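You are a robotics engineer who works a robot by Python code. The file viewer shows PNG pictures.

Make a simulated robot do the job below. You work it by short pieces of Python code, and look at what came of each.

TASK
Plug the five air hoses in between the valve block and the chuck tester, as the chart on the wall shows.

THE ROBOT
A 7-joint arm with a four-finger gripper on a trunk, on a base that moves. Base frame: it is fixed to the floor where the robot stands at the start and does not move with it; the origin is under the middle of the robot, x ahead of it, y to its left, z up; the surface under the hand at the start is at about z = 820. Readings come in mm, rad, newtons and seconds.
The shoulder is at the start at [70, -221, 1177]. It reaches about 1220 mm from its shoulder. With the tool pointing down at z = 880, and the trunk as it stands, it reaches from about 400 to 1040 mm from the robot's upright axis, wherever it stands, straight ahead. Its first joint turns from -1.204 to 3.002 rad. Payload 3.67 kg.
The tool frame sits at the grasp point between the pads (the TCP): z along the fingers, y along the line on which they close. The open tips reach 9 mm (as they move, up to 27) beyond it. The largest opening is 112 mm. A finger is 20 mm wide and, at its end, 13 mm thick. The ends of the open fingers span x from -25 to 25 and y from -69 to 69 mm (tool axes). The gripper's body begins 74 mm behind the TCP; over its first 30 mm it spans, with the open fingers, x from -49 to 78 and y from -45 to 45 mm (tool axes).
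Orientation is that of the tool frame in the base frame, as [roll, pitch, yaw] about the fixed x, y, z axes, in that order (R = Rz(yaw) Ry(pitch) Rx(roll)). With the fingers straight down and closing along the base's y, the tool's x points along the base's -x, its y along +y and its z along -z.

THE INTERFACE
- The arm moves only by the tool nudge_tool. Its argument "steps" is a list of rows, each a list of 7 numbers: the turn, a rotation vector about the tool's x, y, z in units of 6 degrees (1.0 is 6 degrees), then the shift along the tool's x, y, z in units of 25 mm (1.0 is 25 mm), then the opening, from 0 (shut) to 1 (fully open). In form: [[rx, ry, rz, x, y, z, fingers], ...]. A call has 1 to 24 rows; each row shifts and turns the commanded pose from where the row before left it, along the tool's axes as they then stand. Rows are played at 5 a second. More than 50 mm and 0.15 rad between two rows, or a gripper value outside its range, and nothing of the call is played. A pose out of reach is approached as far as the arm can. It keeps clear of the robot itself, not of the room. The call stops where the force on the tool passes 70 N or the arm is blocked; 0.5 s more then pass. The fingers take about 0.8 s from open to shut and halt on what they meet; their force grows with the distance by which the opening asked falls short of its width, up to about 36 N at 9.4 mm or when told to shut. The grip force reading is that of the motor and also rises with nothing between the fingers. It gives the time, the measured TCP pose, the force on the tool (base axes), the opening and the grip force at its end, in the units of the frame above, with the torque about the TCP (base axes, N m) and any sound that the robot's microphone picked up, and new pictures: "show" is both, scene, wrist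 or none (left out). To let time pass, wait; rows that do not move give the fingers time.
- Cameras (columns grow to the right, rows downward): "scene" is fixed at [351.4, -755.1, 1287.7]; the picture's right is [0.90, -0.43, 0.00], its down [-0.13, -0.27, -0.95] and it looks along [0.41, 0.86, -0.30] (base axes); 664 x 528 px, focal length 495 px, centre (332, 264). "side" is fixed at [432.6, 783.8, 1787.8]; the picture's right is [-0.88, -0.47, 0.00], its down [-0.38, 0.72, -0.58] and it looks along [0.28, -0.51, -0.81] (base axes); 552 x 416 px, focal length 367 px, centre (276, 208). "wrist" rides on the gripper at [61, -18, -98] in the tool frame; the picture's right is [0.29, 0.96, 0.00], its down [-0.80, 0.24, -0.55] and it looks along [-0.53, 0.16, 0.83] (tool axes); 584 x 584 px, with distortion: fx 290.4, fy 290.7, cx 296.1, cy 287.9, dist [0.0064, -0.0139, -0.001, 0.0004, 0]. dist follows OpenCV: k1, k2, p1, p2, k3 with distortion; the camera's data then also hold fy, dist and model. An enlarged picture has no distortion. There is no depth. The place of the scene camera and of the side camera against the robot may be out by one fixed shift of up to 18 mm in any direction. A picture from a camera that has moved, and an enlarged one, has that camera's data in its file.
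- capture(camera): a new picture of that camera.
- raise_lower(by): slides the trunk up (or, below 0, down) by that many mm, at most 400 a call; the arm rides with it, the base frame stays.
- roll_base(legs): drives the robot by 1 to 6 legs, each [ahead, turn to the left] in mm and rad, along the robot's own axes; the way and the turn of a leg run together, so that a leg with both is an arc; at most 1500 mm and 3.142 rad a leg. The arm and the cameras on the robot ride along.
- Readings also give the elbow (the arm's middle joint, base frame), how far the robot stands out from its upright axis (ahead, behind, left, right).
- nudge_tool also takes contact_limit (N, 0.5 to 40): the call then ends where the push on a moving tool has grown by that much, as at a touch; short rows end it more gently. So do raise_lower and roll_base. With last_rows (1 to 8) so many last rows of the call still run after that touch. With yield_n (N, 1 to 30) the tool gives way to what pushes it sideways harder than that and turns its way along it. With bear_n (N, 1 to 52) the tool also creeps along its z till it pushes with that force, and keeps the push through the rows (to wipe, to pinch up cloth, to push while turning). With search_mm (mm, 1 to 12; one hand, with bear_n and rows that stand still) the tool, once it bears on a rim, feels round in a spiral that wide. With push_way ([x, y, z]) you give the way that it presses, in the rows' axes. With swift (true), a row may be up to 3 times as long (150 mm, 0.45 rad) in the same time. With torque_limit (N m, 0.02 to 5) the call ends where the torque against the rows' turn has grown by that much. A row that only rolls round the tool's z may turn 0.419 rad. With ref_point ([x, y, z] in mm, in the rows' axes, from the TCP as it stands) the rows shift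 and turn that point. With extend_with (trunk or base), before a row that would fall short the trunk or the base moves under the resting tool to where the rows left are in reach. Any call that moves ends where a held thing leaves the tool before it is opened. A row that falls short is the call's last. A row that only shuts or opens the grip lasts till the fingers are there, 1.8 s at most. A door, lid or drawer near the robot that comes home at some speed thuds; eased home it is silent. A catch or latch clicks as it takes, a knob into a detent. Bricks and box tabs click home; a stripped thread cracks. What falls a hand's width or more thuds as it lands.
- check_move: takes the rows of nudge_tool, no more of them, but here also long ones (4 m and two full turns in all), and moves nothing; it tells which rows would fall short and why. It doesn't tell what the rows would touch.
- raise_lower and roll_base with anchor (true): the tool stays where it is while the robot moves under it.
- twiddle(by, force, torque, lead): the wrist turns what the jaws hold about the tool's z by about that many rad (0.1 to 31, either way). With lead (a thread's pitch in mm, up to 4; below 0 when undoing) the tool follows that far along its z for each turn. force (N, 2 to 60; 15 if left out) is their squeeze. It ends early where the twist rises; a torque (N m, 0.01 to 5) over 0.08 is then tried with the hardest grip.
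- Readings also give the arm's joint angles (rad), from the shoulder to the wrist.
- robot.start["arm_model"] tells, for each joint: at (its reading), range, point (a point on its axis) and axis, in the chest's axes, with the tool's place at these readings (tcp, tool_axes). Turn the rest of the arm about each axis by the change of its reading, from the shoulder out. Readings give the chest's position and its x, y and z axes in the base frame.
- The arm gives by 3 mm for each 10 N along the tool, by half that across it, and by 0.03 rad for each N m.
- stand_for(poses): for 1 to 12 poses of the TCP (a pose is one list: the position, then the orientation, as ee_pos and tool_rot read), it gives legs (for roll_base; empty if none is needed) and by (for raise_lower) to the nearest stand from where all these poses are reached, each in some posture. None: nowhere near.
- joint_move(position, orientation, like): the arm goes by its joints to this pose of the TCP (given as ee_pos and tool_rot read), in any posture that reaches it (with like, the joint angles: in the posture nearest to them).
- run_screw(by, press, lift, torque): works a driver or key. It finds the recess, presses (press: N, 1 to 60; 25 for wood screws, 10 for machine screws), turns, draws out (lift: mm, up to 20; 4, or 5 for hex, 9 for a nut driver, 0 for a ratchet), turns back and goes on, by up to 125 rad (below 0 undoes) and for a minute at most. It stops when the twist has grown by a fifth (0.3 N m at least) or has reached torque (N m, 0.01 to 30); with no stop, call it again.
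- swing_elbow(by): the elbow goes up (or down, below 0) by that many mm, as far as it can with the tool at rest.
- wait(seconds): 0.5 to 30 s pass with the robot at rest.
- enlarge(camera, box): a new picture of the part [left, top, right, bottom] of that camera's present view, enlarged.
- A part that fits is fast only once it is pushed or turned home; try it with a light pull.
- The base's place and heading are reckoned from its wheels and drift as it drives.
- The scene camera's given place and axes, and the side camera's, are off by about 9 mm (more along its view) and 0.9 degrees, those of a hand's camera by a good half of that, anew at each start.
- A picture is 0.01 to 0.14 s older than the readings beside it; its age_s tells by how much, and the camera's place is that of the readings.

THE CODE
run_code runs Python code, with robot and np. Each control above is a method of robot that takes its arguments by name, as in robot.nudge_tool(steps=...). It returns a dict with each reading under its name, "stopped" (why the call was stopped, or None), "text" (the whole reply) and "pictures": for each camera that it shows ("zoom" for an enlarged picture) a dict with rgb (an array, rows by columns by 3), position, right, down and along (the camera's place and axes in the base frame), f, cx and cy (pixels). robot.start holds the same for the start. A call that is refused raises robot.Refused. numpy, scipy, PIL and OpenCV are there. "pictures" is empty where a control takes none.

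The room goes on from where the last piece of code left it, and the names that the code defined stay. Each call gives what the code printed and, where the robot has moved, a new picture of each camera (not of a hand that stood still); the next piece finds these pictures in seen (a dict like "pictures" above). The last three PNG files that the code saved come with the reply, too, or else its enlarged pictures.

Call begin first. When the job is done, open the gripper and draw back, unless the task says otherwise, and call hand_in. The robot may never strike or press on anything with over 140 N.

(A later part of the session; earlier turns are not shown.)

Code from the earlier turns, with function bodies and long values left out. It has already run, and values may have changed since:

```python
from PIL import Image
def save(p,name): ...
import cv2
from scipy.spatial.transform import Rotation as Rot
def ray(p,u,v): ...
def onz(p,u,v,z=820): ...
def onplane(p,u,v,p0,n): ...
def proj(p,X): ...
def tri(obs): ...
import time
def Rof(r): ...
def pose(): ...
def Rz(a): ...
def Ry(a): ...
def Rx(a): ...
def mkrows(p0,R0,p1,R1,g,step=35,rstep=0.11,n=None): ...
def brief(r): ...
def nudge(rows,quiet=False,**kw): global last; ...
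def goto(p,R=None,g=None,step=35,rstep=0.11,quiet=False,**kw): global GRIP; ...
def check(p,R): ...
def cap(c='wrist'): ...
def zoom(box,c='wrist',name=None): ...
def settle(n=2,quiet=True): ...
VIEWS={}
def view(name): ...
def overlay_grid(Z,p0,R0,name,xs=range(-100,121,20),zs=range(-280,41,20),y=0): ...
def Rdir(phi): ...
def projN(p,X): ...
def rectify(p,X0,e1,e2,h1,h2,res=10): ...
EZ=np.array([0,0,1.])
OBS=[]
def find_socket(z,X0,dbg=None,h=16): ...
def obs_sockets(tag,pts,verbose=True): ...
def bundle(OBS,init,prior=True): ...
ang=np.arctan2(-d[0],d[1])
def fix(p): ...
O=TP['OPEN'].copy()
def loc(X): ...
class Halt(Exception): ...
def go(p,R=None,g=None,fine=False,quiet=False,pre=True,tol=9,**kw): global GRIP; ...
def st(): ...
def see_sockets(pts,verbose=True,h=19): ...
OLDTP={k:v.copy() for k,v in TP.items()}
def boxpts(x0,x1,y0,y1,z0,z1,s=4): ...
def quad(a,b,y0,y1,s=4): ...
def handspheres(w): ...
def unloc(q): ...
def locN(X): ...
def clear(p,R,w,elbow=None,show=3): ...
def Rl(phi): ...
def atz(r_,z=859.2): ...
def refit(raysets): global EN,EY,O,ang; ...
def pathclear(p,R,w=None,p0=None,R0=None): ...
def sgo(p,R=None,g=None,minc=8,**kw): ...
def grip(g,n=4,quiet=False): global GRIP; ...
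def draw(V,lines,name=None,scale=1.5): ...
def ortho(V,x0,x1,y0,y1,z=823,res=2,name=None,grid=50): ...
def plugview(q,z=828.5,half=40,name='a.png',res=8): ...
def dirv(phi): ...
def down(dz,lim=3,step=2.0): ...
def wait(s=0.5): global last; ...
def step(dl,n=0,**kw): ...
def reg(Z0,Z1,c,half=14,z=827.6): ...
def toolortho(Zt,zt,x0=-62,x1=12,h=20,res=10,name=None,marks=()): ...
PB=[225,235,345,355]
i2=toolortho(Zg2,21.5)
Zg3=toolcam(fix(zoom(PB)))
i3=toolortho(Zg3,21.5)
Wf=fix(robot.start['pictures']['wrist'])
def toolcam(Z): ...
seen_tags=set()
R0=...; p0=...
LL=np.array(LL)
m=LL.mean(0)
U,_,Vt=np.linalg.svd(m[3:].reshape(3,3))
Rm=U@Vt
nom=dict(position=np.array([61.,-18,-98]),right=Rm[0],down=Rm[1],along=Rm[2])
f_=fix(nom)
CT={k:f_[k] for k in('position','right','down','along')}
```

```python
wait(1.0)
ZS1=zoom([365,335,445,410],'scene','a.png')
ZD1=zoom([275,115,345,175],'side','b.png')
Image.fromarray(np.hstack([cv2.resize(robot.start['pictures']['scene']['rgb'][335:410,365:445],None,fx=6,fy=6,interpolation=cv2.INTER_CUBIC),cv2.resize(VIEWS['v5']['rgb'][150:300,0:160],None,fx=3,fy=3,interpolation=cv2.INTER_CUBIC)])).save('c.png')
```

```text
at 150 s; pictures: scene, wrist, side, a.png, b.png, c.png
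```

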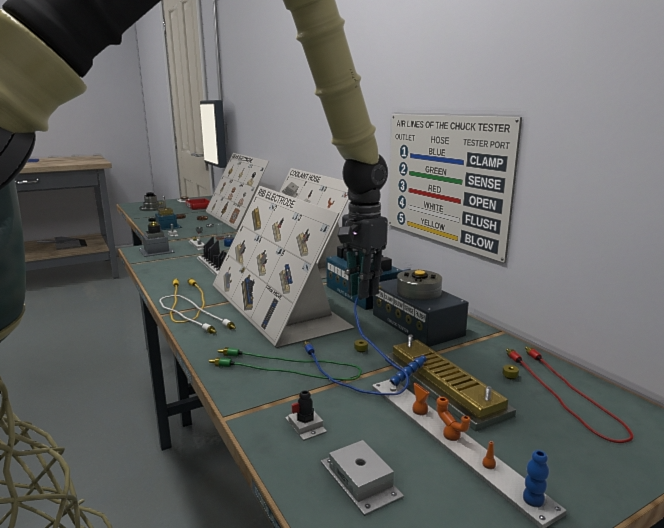

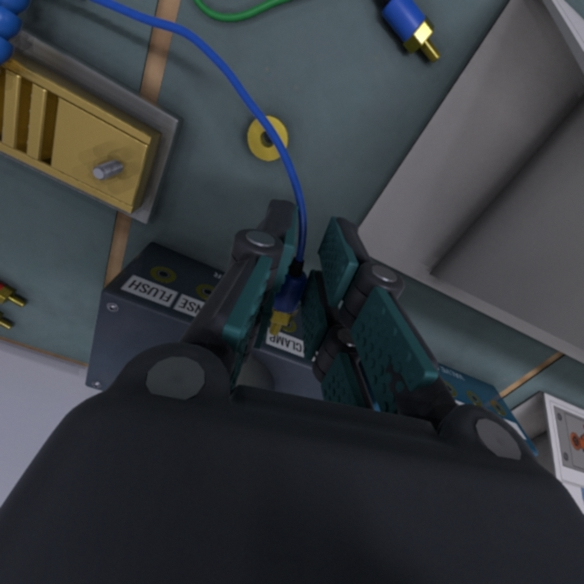

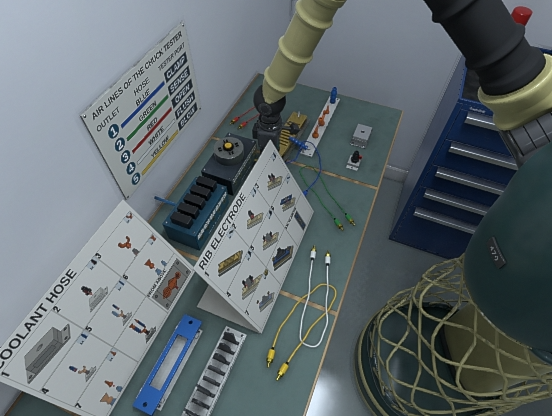

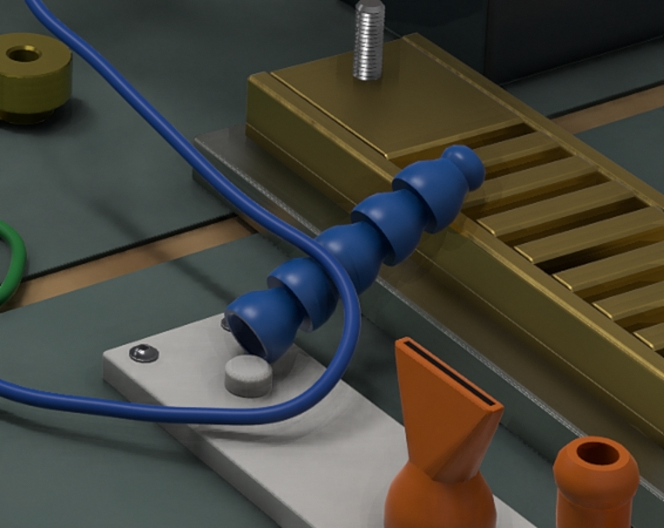

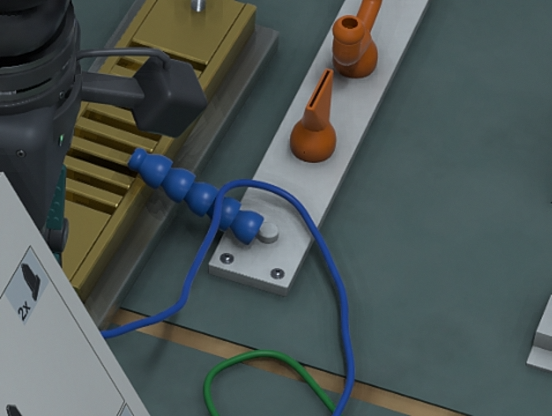

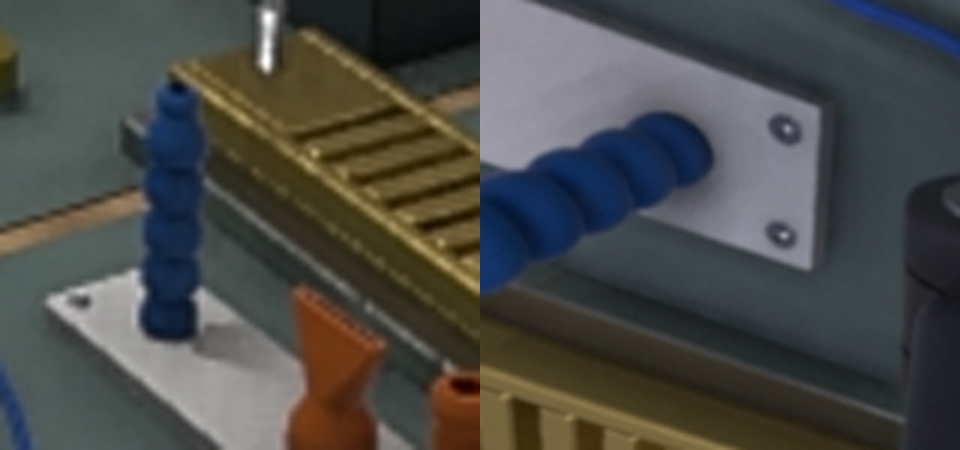

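```python
sgo(unloc((-95,-78,1000)),step=8)
zoom([300,280,440,420],'scene','a.png');
sgo(unloc((-105,-80,1050)),step=8)
zoom([300,280,440,420],'scene','b.png');
zoom([265,115,365,215],'side','c.png');
```

```text
pos [ 814.6   53.7 1001.1] loc [ -97.33  -79.68 1001.1 ] xdir -165.2 z [ 0. -0. -1.] F [0.1, 0.25, -0.26] w 17.7 gf 35.4 q [ 2.5   0.29 -0.33  2.   -0.07 -0.45 -0.09]
    path clearance (13.6, 'body', 'board', np.float64(0.2)) now [(19.7, 'body', 'board')]
pos [ 806.9   53.6 1049.2] loc [-105.01  -79.19 1049.2 ] xdir -165.2 z [ 0. -0. -1.] F [-0.03, 0.25, -0.36] w 17.7 gf 35.8 q [ 2.59  0.26 -0.35  2.01 -0.07 -0.52 -0.09]
    path clearance (19.4, 'body', 'board', np.float64(0.2)) now [(31.5, 'fingers', 'board')]
at 155 s; pictures: scene, wrist, side, a.png, b.png, c.png
```

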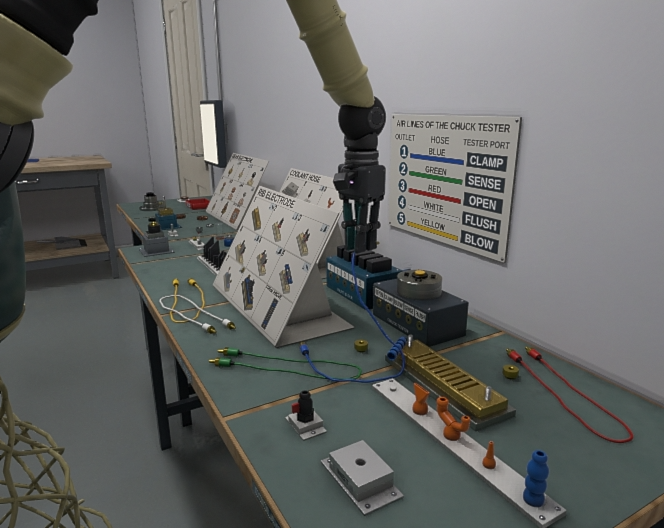

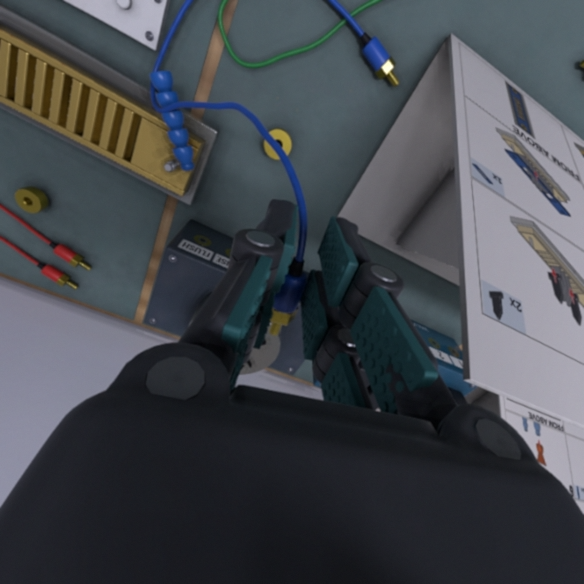

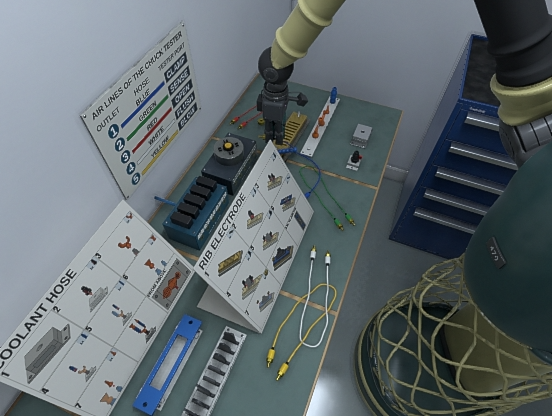

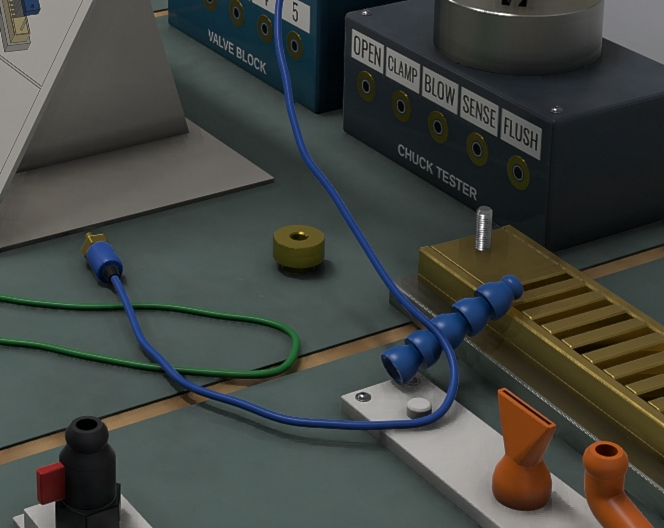

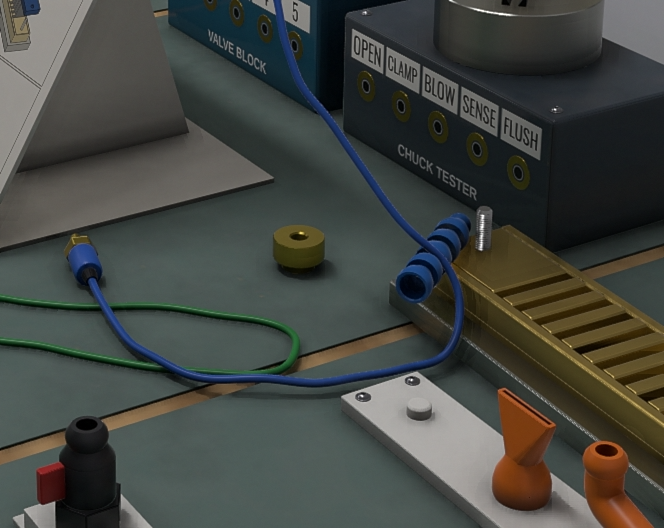

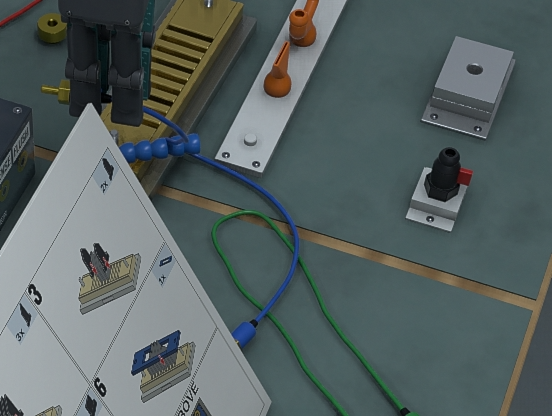

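```python
wait(1.0)
ZW2=fix(zoom([115,60,225,180],'wrist','a.png'))
ZS2=zoom([372,325,427,380],'scene','b.png')
ZD2=zoom([275,135,320,170],'side','c.png')
```

```text
at 156 s; pictures: scene, wrist, side, a.png, b.png, c.png
```

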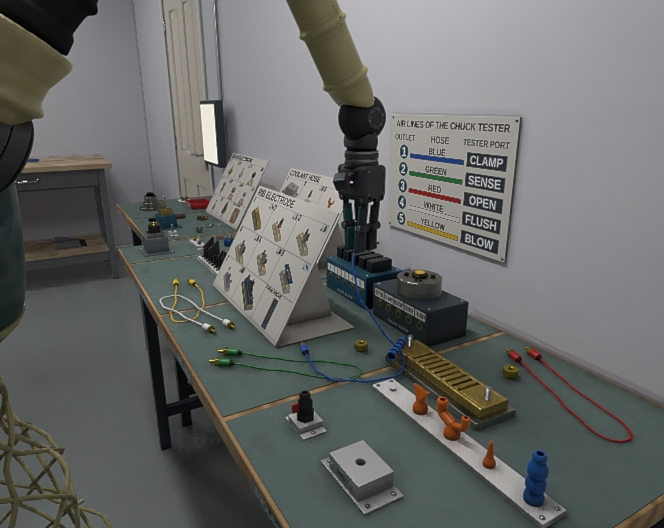

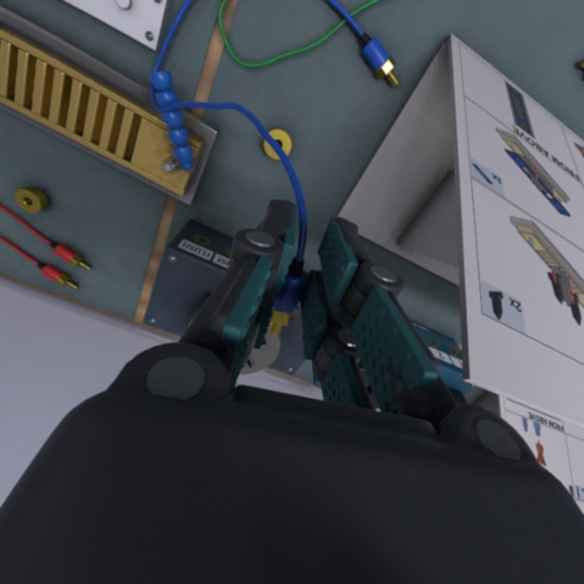

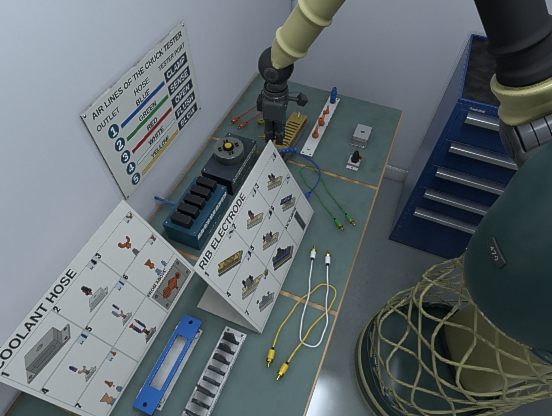

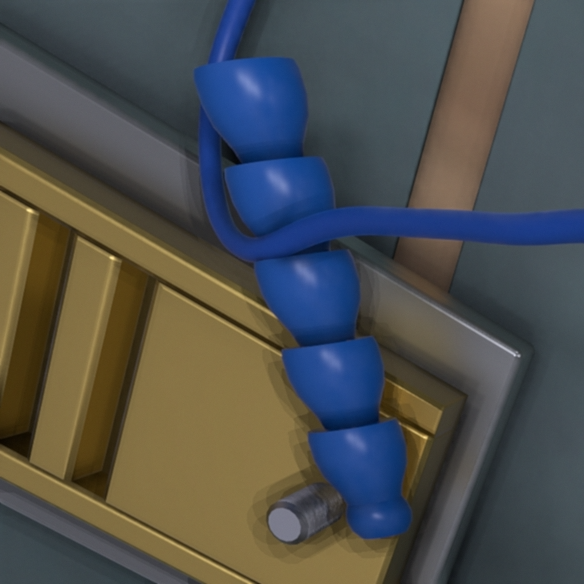

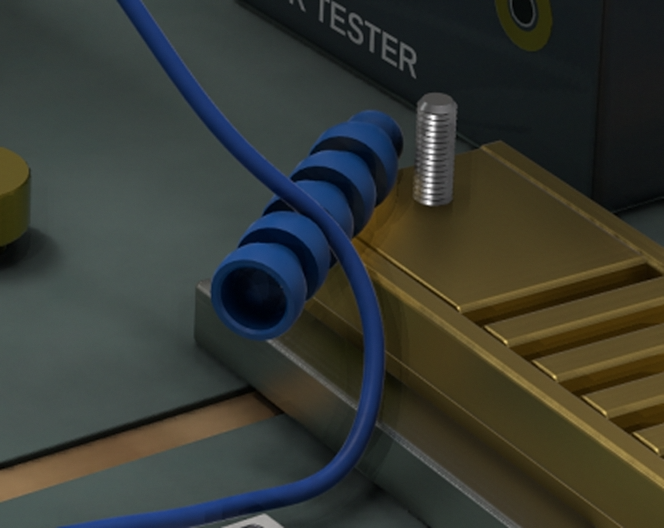

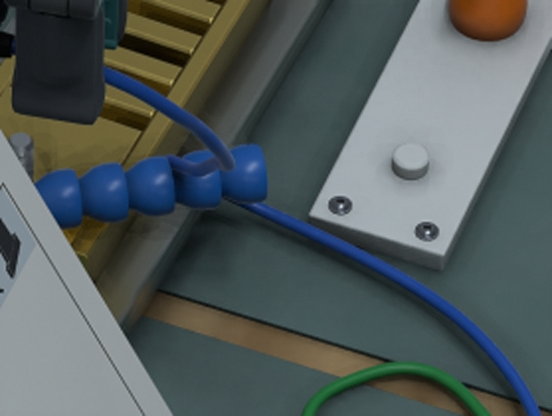

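```python
print('base',loc(onz(ZW2,248,62,858)),'tip',loc(onz(ZW2,381,520,858)),'groove',loc(onz(ZW2,290,240,866)))
def snap(): return zoom([300,260,460,420],'scene')['rgb']
ims=[]
for q in [(-115,-125,1065),(-130,-170,1078),(-145,-205,1085)]:
    sgo(unloc(q),step=8,quiet=True);ims.append(snap())
st()
Image.fromarray(np.hstack(ims)).save('a.png')
```

```text
base [-125.34 -216.69  858.  ] tip [ -63.82 -176.64  858.  ] groove [-104.46 -201.47  866.  ]
pos [ 775.   -75.6 1084.9] loc [-146.74 -205.56 1084.9 ] xdir -165.2 z [ 0. -0. -1.] F [-0.06, 0.11, -0.29] w 17.7 gf 35.6 q [ 2.77  0.35 -0.56  2.09 -0.16 -0.55 -0.23]
at 164 s; pictures: scene, wrist, side, a.png
```

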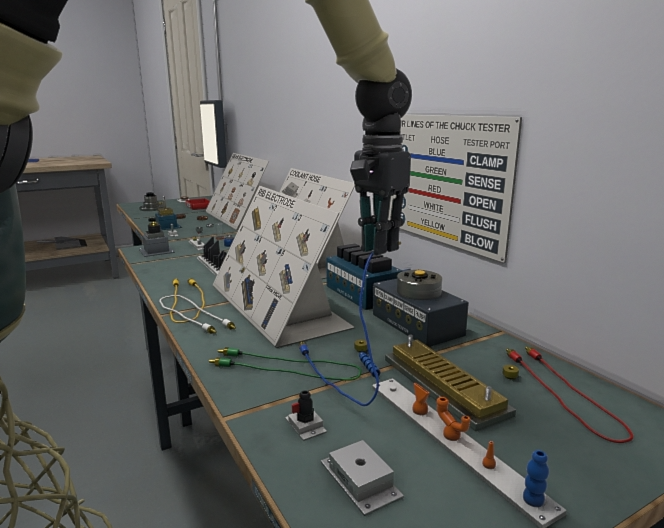

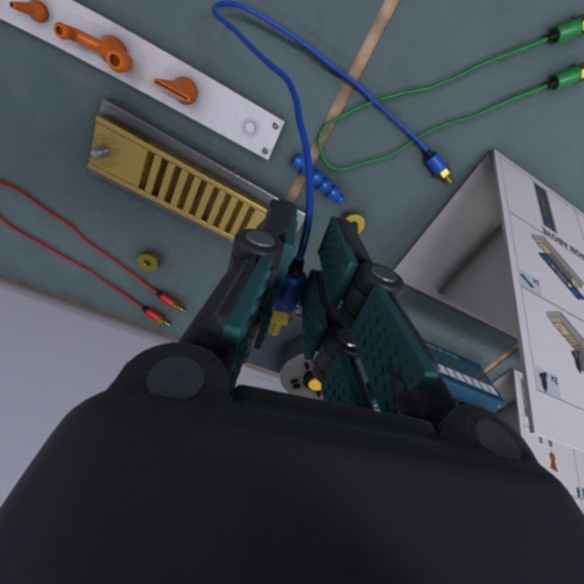

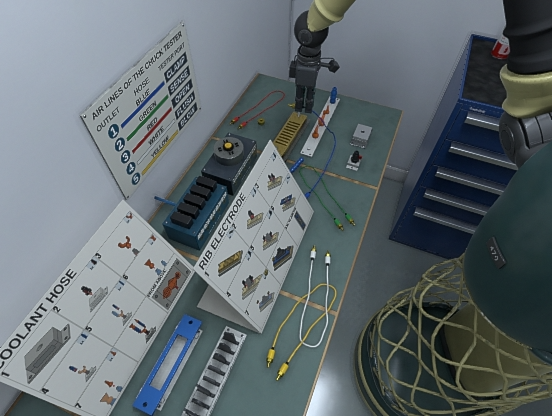

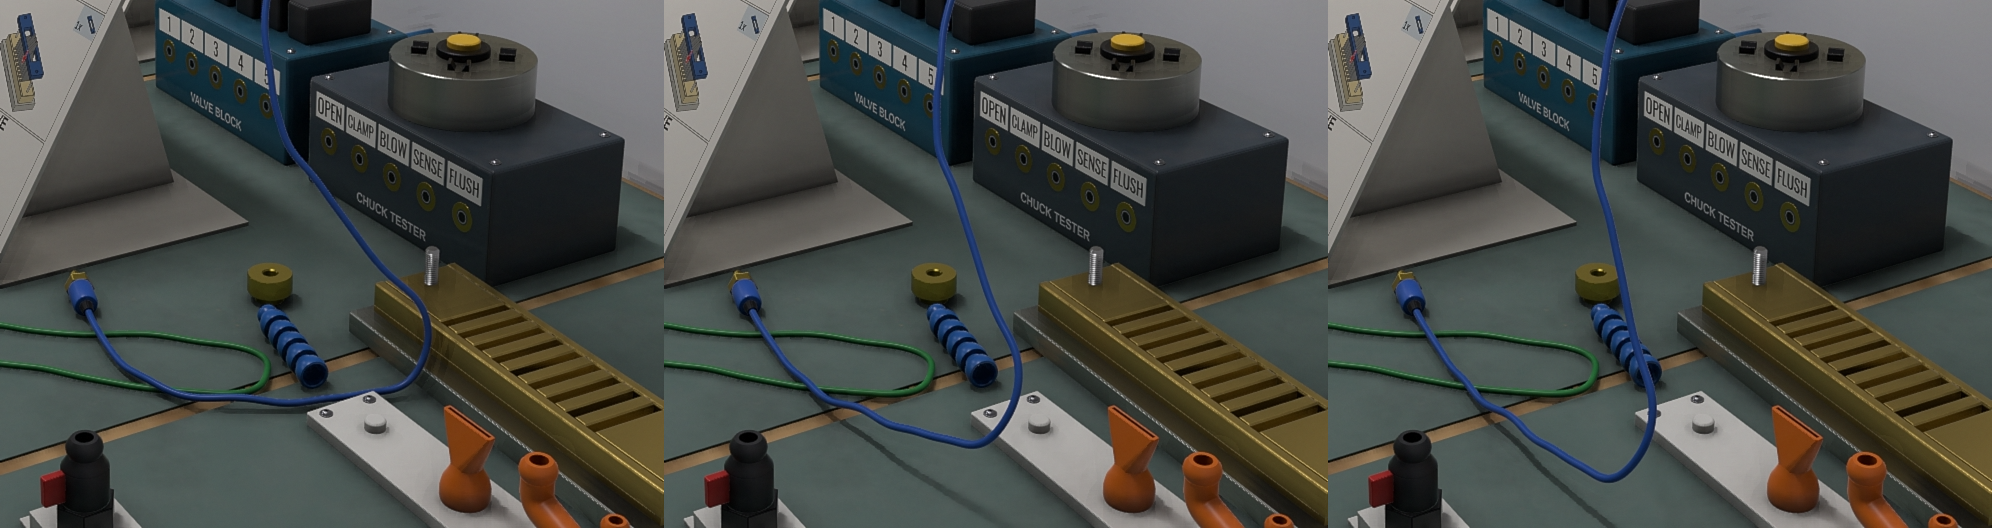

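```python
def snap2():
    a=zoom([190,200,460,430],'scene')['rgb'];b=zoom([250,90,420,260],'side')['rgb']
    return np.hstack([cv2.resize(a,(503,400),interpolation=cv2.INTER_AREA),cv2.resize(b,(531,400),interpolation=cv2.INTER_AREA)])
def film(ims,name='a.png'): Image.fromarray(np.vstack(ims)).save(name)
ims=[]
for q,phi in [((-165,-190,1160),190),((-215,-160,1210),180),((-260,-150,1210),165)]:
    sgo(unloc(q),Rl(phi),step=10,rstep=0.05,quiet=True);ims.append(snap2())
st();film(ims)
```

```text
pos [ 657.1  -27.5 1210. ] loc [-260.6  -148.54 1210.  ] xdir 169.0 z [-0.  0. -1.] F [-0.06, -0.23, -0.33] w 17.7 gf 36.0 q [ 2.96 -0.04 -0.65  2.3   0.21 -0.73 -0.06]
at 171 s; pictures: scene, wrist, side, a.png
```

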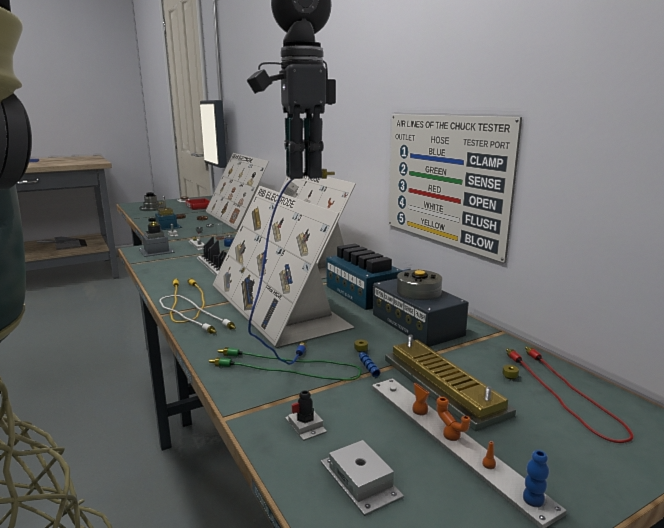

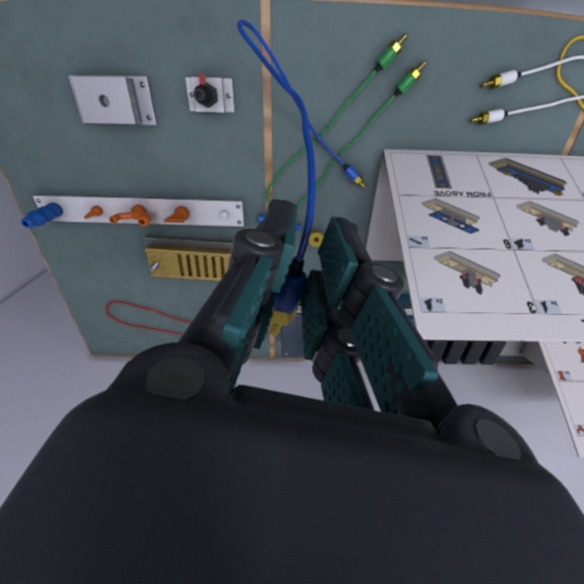

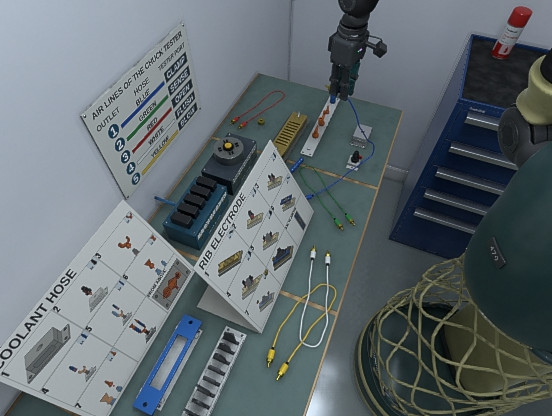

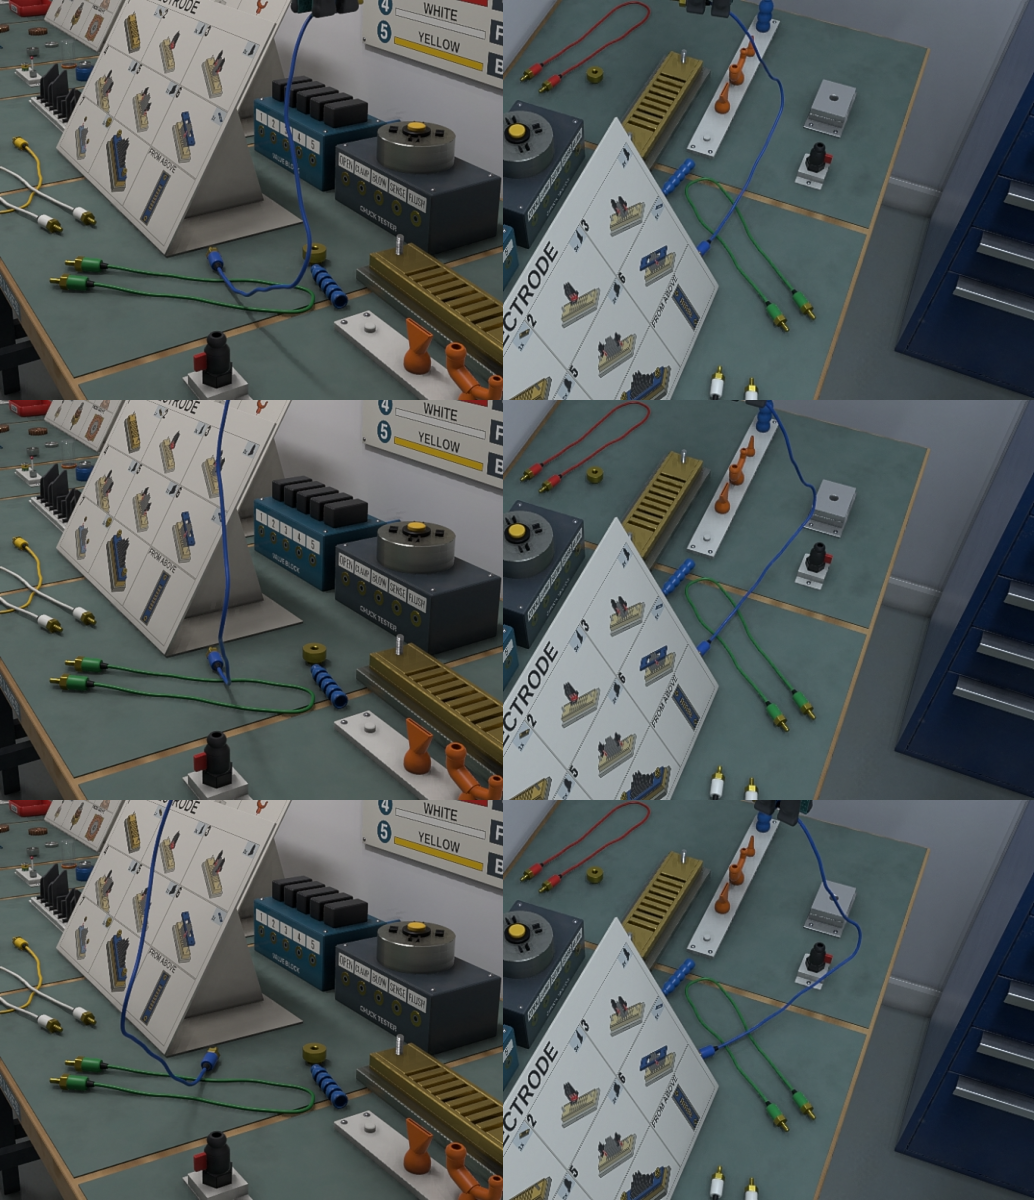

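```python
import os,glob
print(len(glob.glob('*.png')),sorted(glob.glob('*'))[-8:])
r=wait(20);print(r['mean force'])
NOW={c:cap(c) for c in('scene','side','wrist')};NOW['wrist']=fix(NOW['wrist'])
# old-frame pictures -> present frame
Oold=OLDTP['OPEN'].copy();Oold[2]=0;aold=np.radians(4.638)
Rfix=Rot.from_rotvec([0,0,ang-aold]).as_matrix()
def newframe(p):
    q=dict(p);q['position']=O+Rfix@(p['position']-Oold)
    for k in('right','down','along'): q[k]=Rfix@p[k]
    return q
V4n=newframe(fix(VIEWS['v4']));W0n=newframe(fix(robot.start['pictures']['wrist']))
ortho(W0n,-430,-120,-400,60,z=823,res=2,name='a.png');
```

```text
3 ['a.png', 'b.png', 'c.png', 'now.json', 'pics', 'printed.txt']
[-0.02, 0.0, -0.33]
at 192 s; pictures: scene, wrist, side, a.png
```

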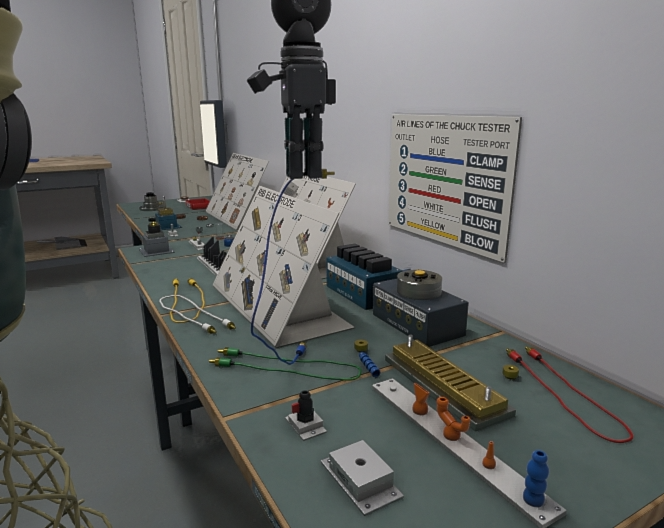

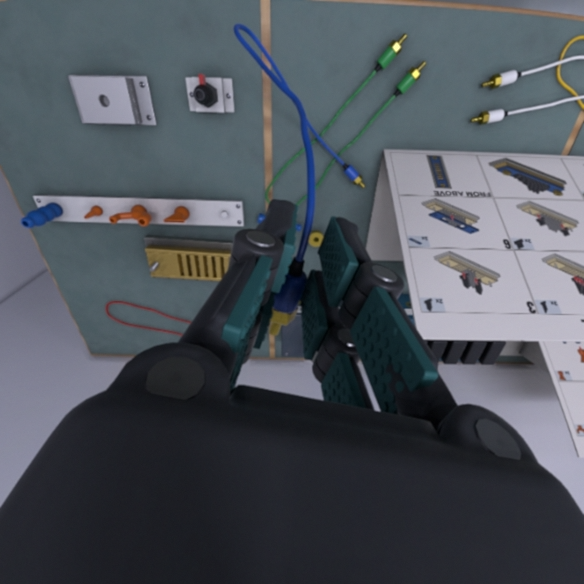

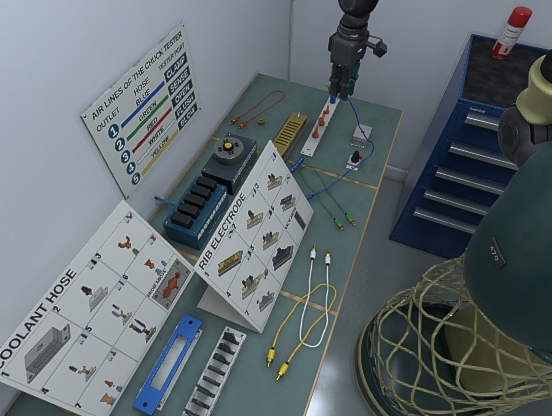

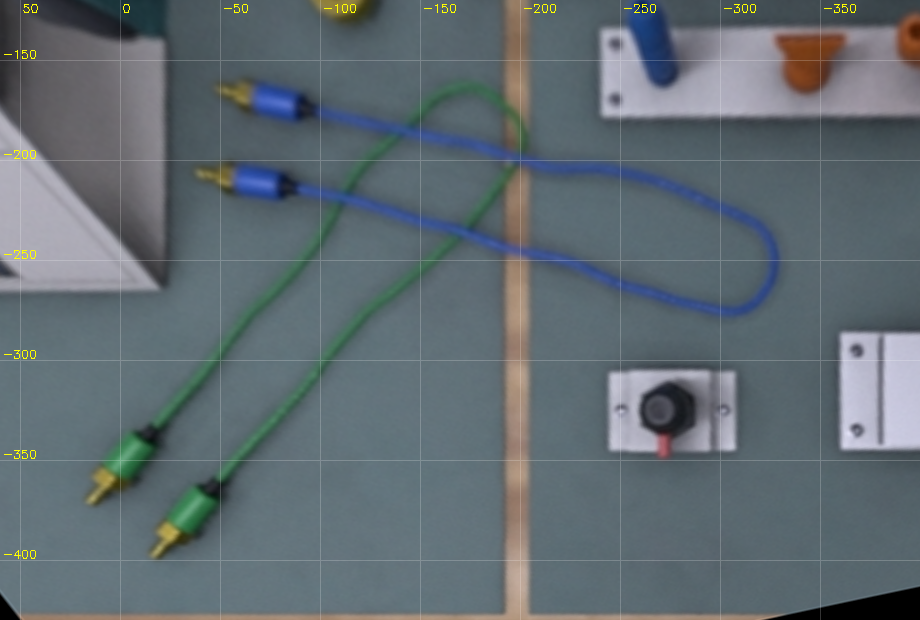

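```python
from scipy.interpolate import splprep,splev
from scipy.linalg import cho_factor,cho_solve
import copy
def px2loc(pts): return np.array([[-120-v/2,60-u/2+5] for u,v in pts])
SH={}
SH['blue']=px2loc([(218,89),(313,111),(360,121),(405,133),(470,144),(510,158),(555,168),(615,171),(665,184),(720,207),(757,221),(774,245),(774,277),(757,303),(728,312),(680,300),(620,284),(575,263),(520,251),(470,236),(410,221),(345,198),(297,188),(197,173)])
SH['green']=px2loc([(89,502),(157,428),(200,378),(250,317),(300,270),(335,215),(365,165),(405,130),(430,103),(465,88),(497,97),(520,122),(521,155),(495,195),(465,235),(415,275),(365,315),(320,372),(270,425),(220,482),(153,556)])
def skew(v):
    z=np.zeros(v.shape[:-1]);return np.stack([np.stack([z,-v[...,2],v[...,1]],-1),np.stack([v[...,2],z,-v[...,0]],-1),np.stack([-v[...,1],v[...,0],z],-1)],-2)
def sd_box(X,lo,hi):
    c=(np.array(lo)+hi)/2;h=(np.array(hi)-lo)/2;q=np.abs(X-c)-h
    return np.linalg.norm(np.maximum(q,0),axis=-1)+np.minimum(q.max(-1),0)
def sdf_env(X):
    d=sd_box(X,(-428,-700,700),(165,1500,820))
    a=np.array([140,0,260])/np.hypot(140,260);n=np.array([-a[2],0,a[0]]);Y=X-np.array([-259,0,822])
    d=np.minimum(d,sd_box(np.stack([Y@a,Y[...,1],Y@n],-1),(-5,-15,-4),(297,408,4)))
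    for y in(71.5,318):
        e=np.array([210,0,58])/np.hypot(210,58)
        g=np.maximum((X-np.array([-83,0,820]))@e,Y@n);t=np.abs(X[...,1]-y)-3
        d=np.minimum(d,np.hypot(np.maximum(g,0),np.maximum(t,0))+np.minimum(np.maximum(g,t),0))
    d=np.minimum(d,sd_box(X,(0,-165,800),(118,25,898)));d=np.minimum(d,sd_box(X,(0,58,800),(100,252,899)))
    d=np.minimum(d,sd_box(X,(-84,-470,800),(-20,-168,850)))
    return d
class Hose:
    def __init__(s,sh,EI=300,w=2e-4,Wp=0.25,mu=0.7,N=24,kt=1.0):
        tck,_=splprep(sh[1:-1].T,s=4);pp=np.array(splev(np.linspace(0,1,600),tck)).T
        cs=np.r_[0,np.cumsum(np.linalg.norm(np.diff(pp,axis=0),axis=1))];s.L=cs[-1]
        P=np.stack([np.interp(np.linspace(0,cs[-1],N+1),cs,pp[:,k]) for k in(0,1)],1)
        un=lambda v:v/np.linalg.norm(v)
        P=np.vstack([P[0]+50*un(sh[0]-sh[1]),P,P[-1]+50*un(sh[-1]-sh[-2])])
        D=np.diff(P,axis=0);s.l=np.linalg.norm(D,axis=1);th=np.arctan2(D[:,1],D[:,0])
        s.R=Rot.from_euler('z',th[:,None]).as_matrix();s.x0=np.r_[P[0],827.6]
        s.Q0=np.einsum('nji,njk->nik',s.R[:-1],s.R[1:]);s.M=len(s.l)
        s.k=EI/s.l[1]*np.array([kt,1,1]);s.mu=mu
        s.bi=np.r_[0,0,np.repeat(np.arange(1,s.M-1),2),s.M-1,s.M-1]
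        s.fr=np.r_[0.28,0.85,np.tile([0.25,0.75],s.M-2),0.15,0.72]
        s.W=np.r_[Wp*0.6,Wp*0.4,np.full(2*(s.M-2),w*s.l[1]/2),Wp*0.4,Wp*0.6]
        s.rad=np.r_[7.6,7.6,np.full(2*(s.M-2),2.2),7.6,7.6]
        s.hold={};s.Nf=s.W.copy()
    def nodes(s,x0=None,R=None):
        if R is None: x0,R=s.x0,s.R
        return x0+np.vstack([np.zeros(3),np.cumsum(R[:,:,0]*s.l[:,None],0)])
    def pts(s,x0,R):
        X=s.nodes(x0,R);return X,X[s.bi]+R[s.bi,:,0]*(s.l[s.bi]*s.fr)[:,None]
    def plug(s,e):
        X=s.nodes();return (X[0],-s.R[0][:,0]) if e==0 else (X[-1],s.R[-1][:,0])
    def energy(s,x0,R,Pp,Rp,full=False):
        X,P=s.pts(x0,R);kc=0.5
        r=Rot.from_matrix(np.einsum('nji,njk->nik',s.Q0,np.einsum('nji,njk->nik',R[:-1],R[1:]))).as_rotvec()
        E=0.5*(r*r*s.k).sum()+s.W@P[:,2]
        d=sdf_env(P)-s.rad;pen=np.minimum(d,0);E+=0.5*kc*(pen**2).sum()
        dP=P-Pp;nd=np.sqrt((dP**2).sum(1)+0.05**2);E+=s.mu*(s.Nf@nd)+0.5*2e-6*(dP**2).sum()
        ro={}
        for e in(0,-1):
            if e in s.hold:
                tp,Rt=s.hold[e];a=X[e]-tp;b=Rot.from_matrix(R[e]@Rt.T).as_rotvec();E+=0.5*2*a@a+0.5*3000*b@b;ro[e]=(a,b)
            else:
                b=Rot.from_matrix(R[e]@Rp[e].T).as_rotvec()@Rp[e][:,0];c=4*(s.Nf[:2].sum() if e==0 else s.Nf[-2:].sum());nb=np.sqrt(b*b+0.004**2);E+=c*nb;ro[e]=(b,c,nb)
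        if not full: return E
        M=s.M;n=3+3*M
        def Jpt(P_,bi):
            J=-skew(P_[:,None,:]-X[None,:-1,:])*(np.arange(M)[None,:]<=bi[:,None])[...,None,None]
            return np.concatenate([np.tile(np.eye(3),(len(P_),1,1)),J.transpose(0,2,1,3).reshape(len(P_),3,3*M)],2)
        J=Jpt(P,s.bi)
        nr=np.stack([sdf_env(P+0.05*v)-sdf_env(P-0.05*v) for v in np.eye(3)],1)/0.1
        wf=s.mu*s.Nf/nd+2e-6
        F=s.W[:,None]*EZ+kc*pen[:,None]*nr+wf[:,None]*dP
        Hh=wf[:,None,None]*np.eye(3)+(kc*(d<0.02))[:,None,None]*nr[:,:,None]*nr[:,None,:]
        J2=J.reshape(-1,n);g=J2.T@F.ravel();H=J2.T@(Hh@J).reshape(-1,n)
        for j in range(1,M):
            sl=slice(3+3*j,6+3*j);Rj=R[j];g[sl]+=Rj@(s.k*r[j-1]);H[sl,sl]+=Rj@np.diag(s.k)@Rj.T
        for e in(0,-1):
            b_=0 if e==0 else M-1
            Jr=np.zeros((3,n));Jr[:,3:6+3*b_]=np.tile(np.eye(3),(1,b_+1))
            if e in s.hold:
                a,b=ro[e];Jt=Jpt(X[e][None],np.array([b_]))[0];g+=2*Jt.T@a+3000*Jr.T@b;H+=2*Jt.T@Jt+3000*Jr.T@Jr
            else:
                b,c,nb=ro[e];v=Rp[e][:,0]@Jr;g+=c*b/nb*v;H+=(c/nb+0.01)*np.outer(v,v)
        return E,g,H,-kc*pen
    def solve(s,it=14):
        Pp=s.pts(s.x0,s.R)[1];Rp=s.R.copy()
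        for k in range(it):
            E,g,H,Nf=s.energy(s.x0,s.R,Pp,Rp,True)
            dq=-np.linalg.solve(H+1e-7*np.eye(len(g)),g);t=min(1,0.3/max(1e-9,np.abs(dq[3:]).max()))
            for ls in range(9):
                dR=Rot.from_rotvec(t*dq[3:].reshape(-1,3)).as_matrix();C=np.eye(3);R=np.empty_like(s.R)
                for j in range(s.M): C=C@dR[j];R[j]=C@s.R[j]
                x0=s.x0+t*dq[:3]
                E1=s.energy(x0,R,Pp,Rp)
                if E1<E: break
                t*=0.4
            else: break
            s.x0,s.R=x0,R
            if E-E1<2e-4: break
        Nf=s.energy(s.x0,s.R,Pp,Rp,True)[3];s.Nf=0.3*s.Nf+0.7*np.minimum(Nf,0.6)
    def grab(s,e): s.hold[e]=(s.nodes()[e].copy(),s.R[e].copy())
    def carry(s,e,tip,dphi=0,Rd=None,trace=None,stepmm=6):
        t0,R0=s.hold[e];tip=np.array(tip,float)
        rv=np.array([0,0,np.radians(dphi)]) if Rd is None else Rot.from_matrix(Rd).as_rotvec()
        n=int(max(np.linalg.norm(tip-t0)/stepmm,np.linalg.norm(rv)/0.06))+1
        for i in range(1,n+1):
            s.hold[e]=(t0+(tip-t0)*i/n,Rot.from_rotvec(rv*i/n).as_matrix()@R0);s.solve()
            if trace is not None: trace.append(s.nodes())
        for i in range(3): s.solve()
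    def to(s,e,tcp,phi,trace=None,off=49):
        # tcp in local coordinates, phi = way the plug points (local, unwrapped from the present one)
        d=s.hold[e][1][:,0]*(-1 if e==0 else 1);cur=np.degrees(np.arctan2(d[1],d[0]))
        s.carry(e,np.array(tcp)+off*dirv(phi)-21.5*EZ,(phi-cur+180)%360-180,trace=trace)
HIST=[((-177,-95,849),77.3),((-172,-92,972),77.3),((-134,-90,971),35),((-89,-71,949),10),((-105,-79,1049),10),((-147,-205,1085),10),((-165,-190,1160),10),((-215,-160,1210),0),((-260,-149,1210),-15)]
def replay(**kw):
    h=Hose(SH['blue'],**kw)
    for i in range(3): h.solve()
    h.grab(0);out=[]
    for q,phi in HIST: h.to(0,q,phi);out.append(h.nodes())
    return h,out
def overlay(V,shapes,cols=[(255,0,0),(0,255,0),(255,255,0),(255,0,255),(0,255,255)],crop=None,scale=1):
    im=cv2.resize(V['rgb'],None,fx=scale,fy=scale,interpolation=cv2.INTER_CUBIC)
    for X,c in zip(shapes,cols):
        uv=projN(V,np.array([unloc(x) for x in X]))*scale
        cv2.polylines(im,[uv.astype(np.int32)],False,c,1,cv2.LINE_AA)
    if crop: im=im[int(crop[1]*scale):int(crop[3]*scale),int(crop[0]*scale):int(crop[2]*scale)]
    return im
t=time.time();RES={}
for EI in(150,400,1000):
    RES[EI]=replay(EI=EI);print(EI,time.time()-t,RES[EI][0].L,RES[EI][0].plug(-1))
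def three(shapes,name='a.png'):
    a=overlay(NOW['scene'],shapes,crop=(190,150,430,400),scale=2);b=overlay(NOW['side'],shapes,crop=(270,70,420,236.7),scale=3);c=overlay(NOW['wrist'],shapes,crop=(180,0,420,312.5),scale=1.6)
    Image.fromarray(np.hstack([x[:499] for x in(a,b,c)])).save(name)
three([RES[k][1][-1] for k in RES])
```

```text
150 6.252019643783569 516.4707624563845 (array([-205.15,  -32.93,  827.17]), array([ 0.2 ,  0.98, -0.01]))
400 10.844374418258667 516.4707624563845 (array([-197.89,  -39.15,  822.05]), array([ 0.77,  0.52, -0.36]))
1000 15.451712131500244 516.4707624563845 (array([-200.12,  -42.03,  817.01]), array([ 0.63,  0.28, -0.73]))
at 192 s; pictures: a.png
```

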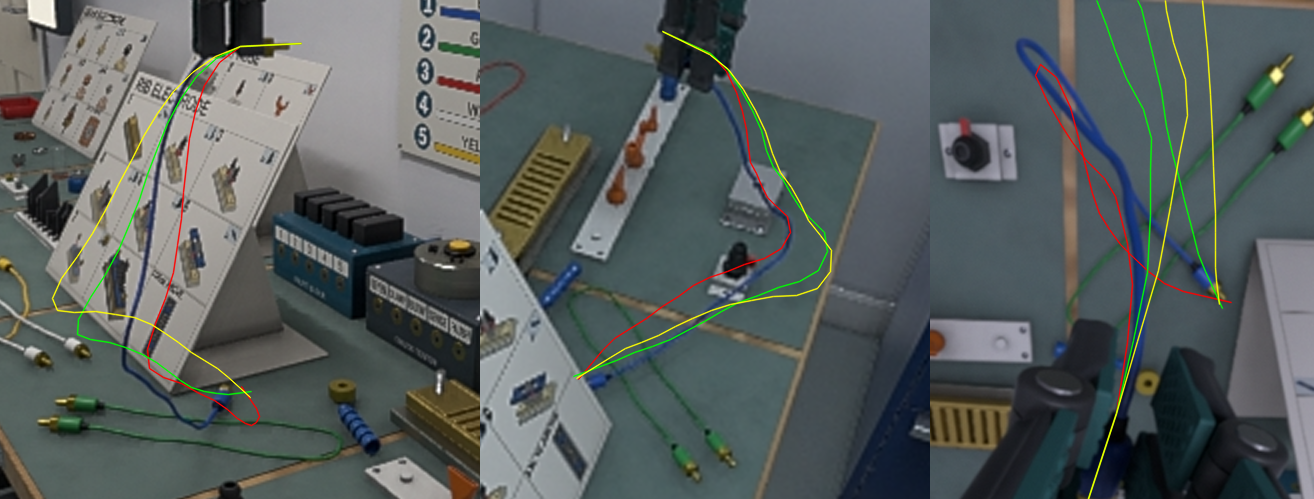

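```python
_old=Hose.__init__
def _init(s,sh,EI=220,w=2.2e-4,Wp=0.22,mu=0.5,N=24,kt=1.0):
    _old(s,sh,EI,w,Wp,mu,N,kt)
    s.bi=np.r_[s.bi,0,s.M-1];s.fr=np.r_[s.fr,0.05,0.95];s.W=np.r_[s.W,0,0];s.rad=np.r_[s.rad,3,3];s.Nf=s.W.copy()
    o=np.r_[len(s.bi)-2,np.arange(len(s.bi)-4),len(s.bi)-1,len(s.bi)-4,len(s.bi)-3];o[[0,2]]=o[[2,0]]
    s.bi,s.fr,s.W,s.rad,s.Nf=s.bi[o],s.fr[o],s.W[o],s.rad[o],s.Nf[o]
Hose.__init__=_init
RES={}
for k,kw in enumerate([dict(EI=170,mu=0.4),dict(EI=240,mu=0.4),dict(EI=200,mu=0.5,kt=0.4)]):
    RES[k]=replay(**kw);print(kw,RES[k][0].plug(-1))
three([RES[k][1][-1] for k in RES])
print(loc(onz(NOW['wrist'],363,186,827)),loc(onz(NOW['wrist'],343,164,827)))
```

```text
{'EI': 170, 'mu': 0.4} (array([-203.87,  -32.02,  827.19]), array([ 0.26,  0.97, -0.01]))
{'EI': 240, 'mu': 0.4} (array([-199.49,  -34.09,  827.05]), array([ 0.61,  0.79, -0.01]))
{'EI': 200, 'mu': 0.5, 'kt': 0.4} (array([-204.14,  -32.27,  827.15]), array([ 0.26,  0.97, -0.01]))
[-209.64  -42.04  827.  ] [-241.82  -78.08  827.  ]
at 192 s; pictures: a.png
```

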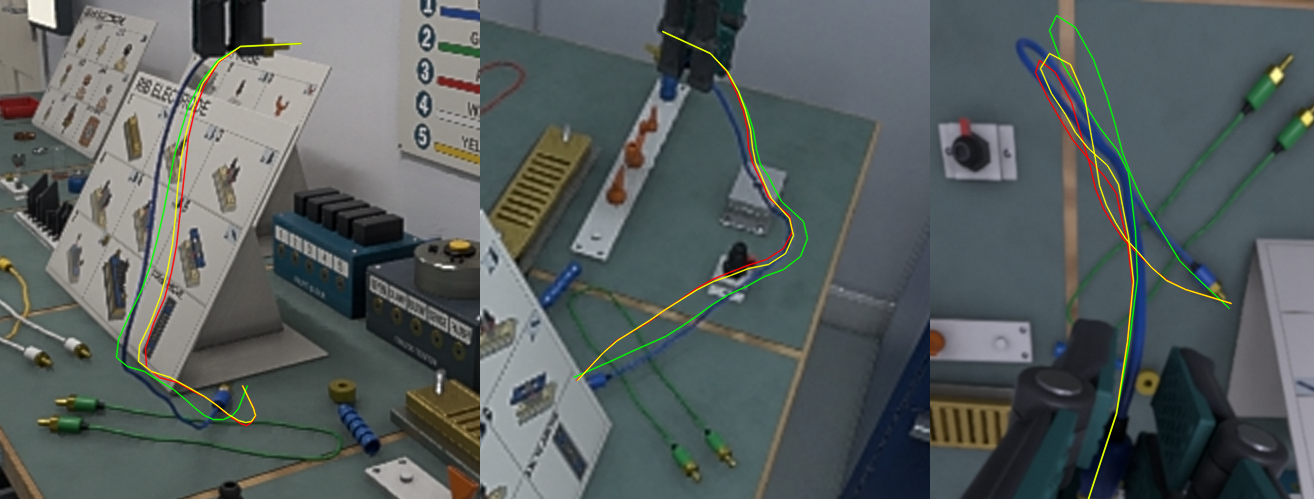

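```python
Hb=RES[1][0]
t_=Hb.plug(-1)
def topplot(items,name=None,x0=-520,x1=170,y0=-420,y1=420,s=0.62,title=''):
    im=np.full((int((x1-x0)*s),int((y1-y0)*s),3),245,np.uint8)
    T=lambda x,y:(int((y1-y)*s),int((x1-x)*s))
    def rect(xa,xb,ya,yb,c,f=-1): cv2.rectangle(im,T(xa,ya),T(xb,yb),c,f)
    rect(-428,165,-700,1500,(215,230,220));rect(-260,-74,-12,405,(195,195,195));rect(-250,-83,69,74,(90,90,90));rect(-250,-83,316,321,(90,90,90));rect(-262,-256,-15,408,(90,90,90))
    rect(0,118,-165,25,(120,120,140));rect(0,100,58,252,(100,140,170));rect(-101,-16,-480,-165,(200,180,90));rect(-178,-134,-640,-237,(170,170,170))
    for x,y,r_,c in[(-118,-103,14,(180,160,0)),(-157,-268,9,(0,0,200)),(-157,-338,12,(230,110,0)),(-157,-410,20,(230,110,0)),(-325,-270,14,(0,0,0)),(90,-285,14,(180,160,0))]: cv2.circle(im,T(x,y),int(r_*s),c,-1)
    for tr,c in items:
        for X in tr[:-1:2]:
            for a,b in zip(X[:-1],X[1:]):
                if min(a[2],b[2])<905: cv2.line(im,T(*a[:2]),T(*b[:2]),tuple(int(0.3*k+0.7*235) for k in c),1)
    for tr,c in items:
        X=tr[-1]
        for i,(a,b) in enumerate(zip(X[:-1],X[1:])): cv2.line(im,T(*a[:2]),T(*b[:2]),c if min(a[2],b[2])<875 else (255,0,255),5 if i in(0,len(X)-2) else 2)
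    cv2.putText(im,title,(5,15),0,0.5,(0,0,0),1)
    if name: Image.fromarray(im).save(name)
    return im
def release(h,e,tr=None):
    del h.hold[e]
    for i in range(8):
        h.solve()
        if tr is not None: tr.append(h.nodes())
def pluginfo(h,e):
    t,d=h.plug(e);return t,float(np.degrees(np.arctan2(d[1],d[0])))
def simgrab(h,e):
    t,phi=pluginfo(h,e);h.grab(e);return t-49*dirv(phi)+21.5*EZ,phi
ims=[]
h=copy.deepcopy(Hb);tr=[]
for q,phi in[((-150,-90,1050),-15),((-70,-40,930),0),((-35,-35,881),0)]: h.to(0,q,phi,tr)
ims.append(topplot([(tr,(0,0,255))],title='B1'));print(pluginfo(h,-1))
tr=[];q,phi=simgrab(h,-1)
for q,phi in[(q+(0,-20,110),phi),((-60,-50,1000),65),((-45,60,960),65),((-50,200,930),55),((-50,224,881),0),((-35,224,881),0)]: h.to(-1,q,phi,tr)
ims.append(topplot([(tr,(0,0,255))],title='B2'));print(h.nodes()[:,2].max())
h=copy.deepcopy(Hb);tr=[]
for q,phi in[((-270,-130,1050),-15),((-250,-120,850),0)]: h.to(0,q,phi,tr)
release(h,0,tr);ims.append(topplot([(tr,(0,0,255))],title='A1'));print(pluginfo(h,-1),pluginfo(h,0))
tr=[];q,phi=simgrab(h,-1)
for q,phi in[(q+(0,-20,110),phi),((-60,-50,1000),65),((-45,60,960),65),((-50,200,930),55),((-50,224,881),0),((-35,224,881),0)]: h.to(-1,q,phi,tr)
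ims.append(topplot([(tr,(0,0,255))],title='A2'));print(pluginfo(h,0),h.nodes()[:,2].max())
Image.fromarray(np.vstack([np.hstack(ims[:2]),np.hstack(ims[2:])])).save('a.png')
```

```text
(array([-197.83,  -32.78,  827.37]), 47.75370682338534)
863.4486897610631
(array([-196.65,  -37.75,  827.37]), 41.068059631746934) (array([-163.62, -130.45,  827.4 ]), 18.98715362263527)
(array([-161.61, -173.11,  827.42]), -32.887591686461164) 866.2062179088499
at 192 s; pictures: a.png
```

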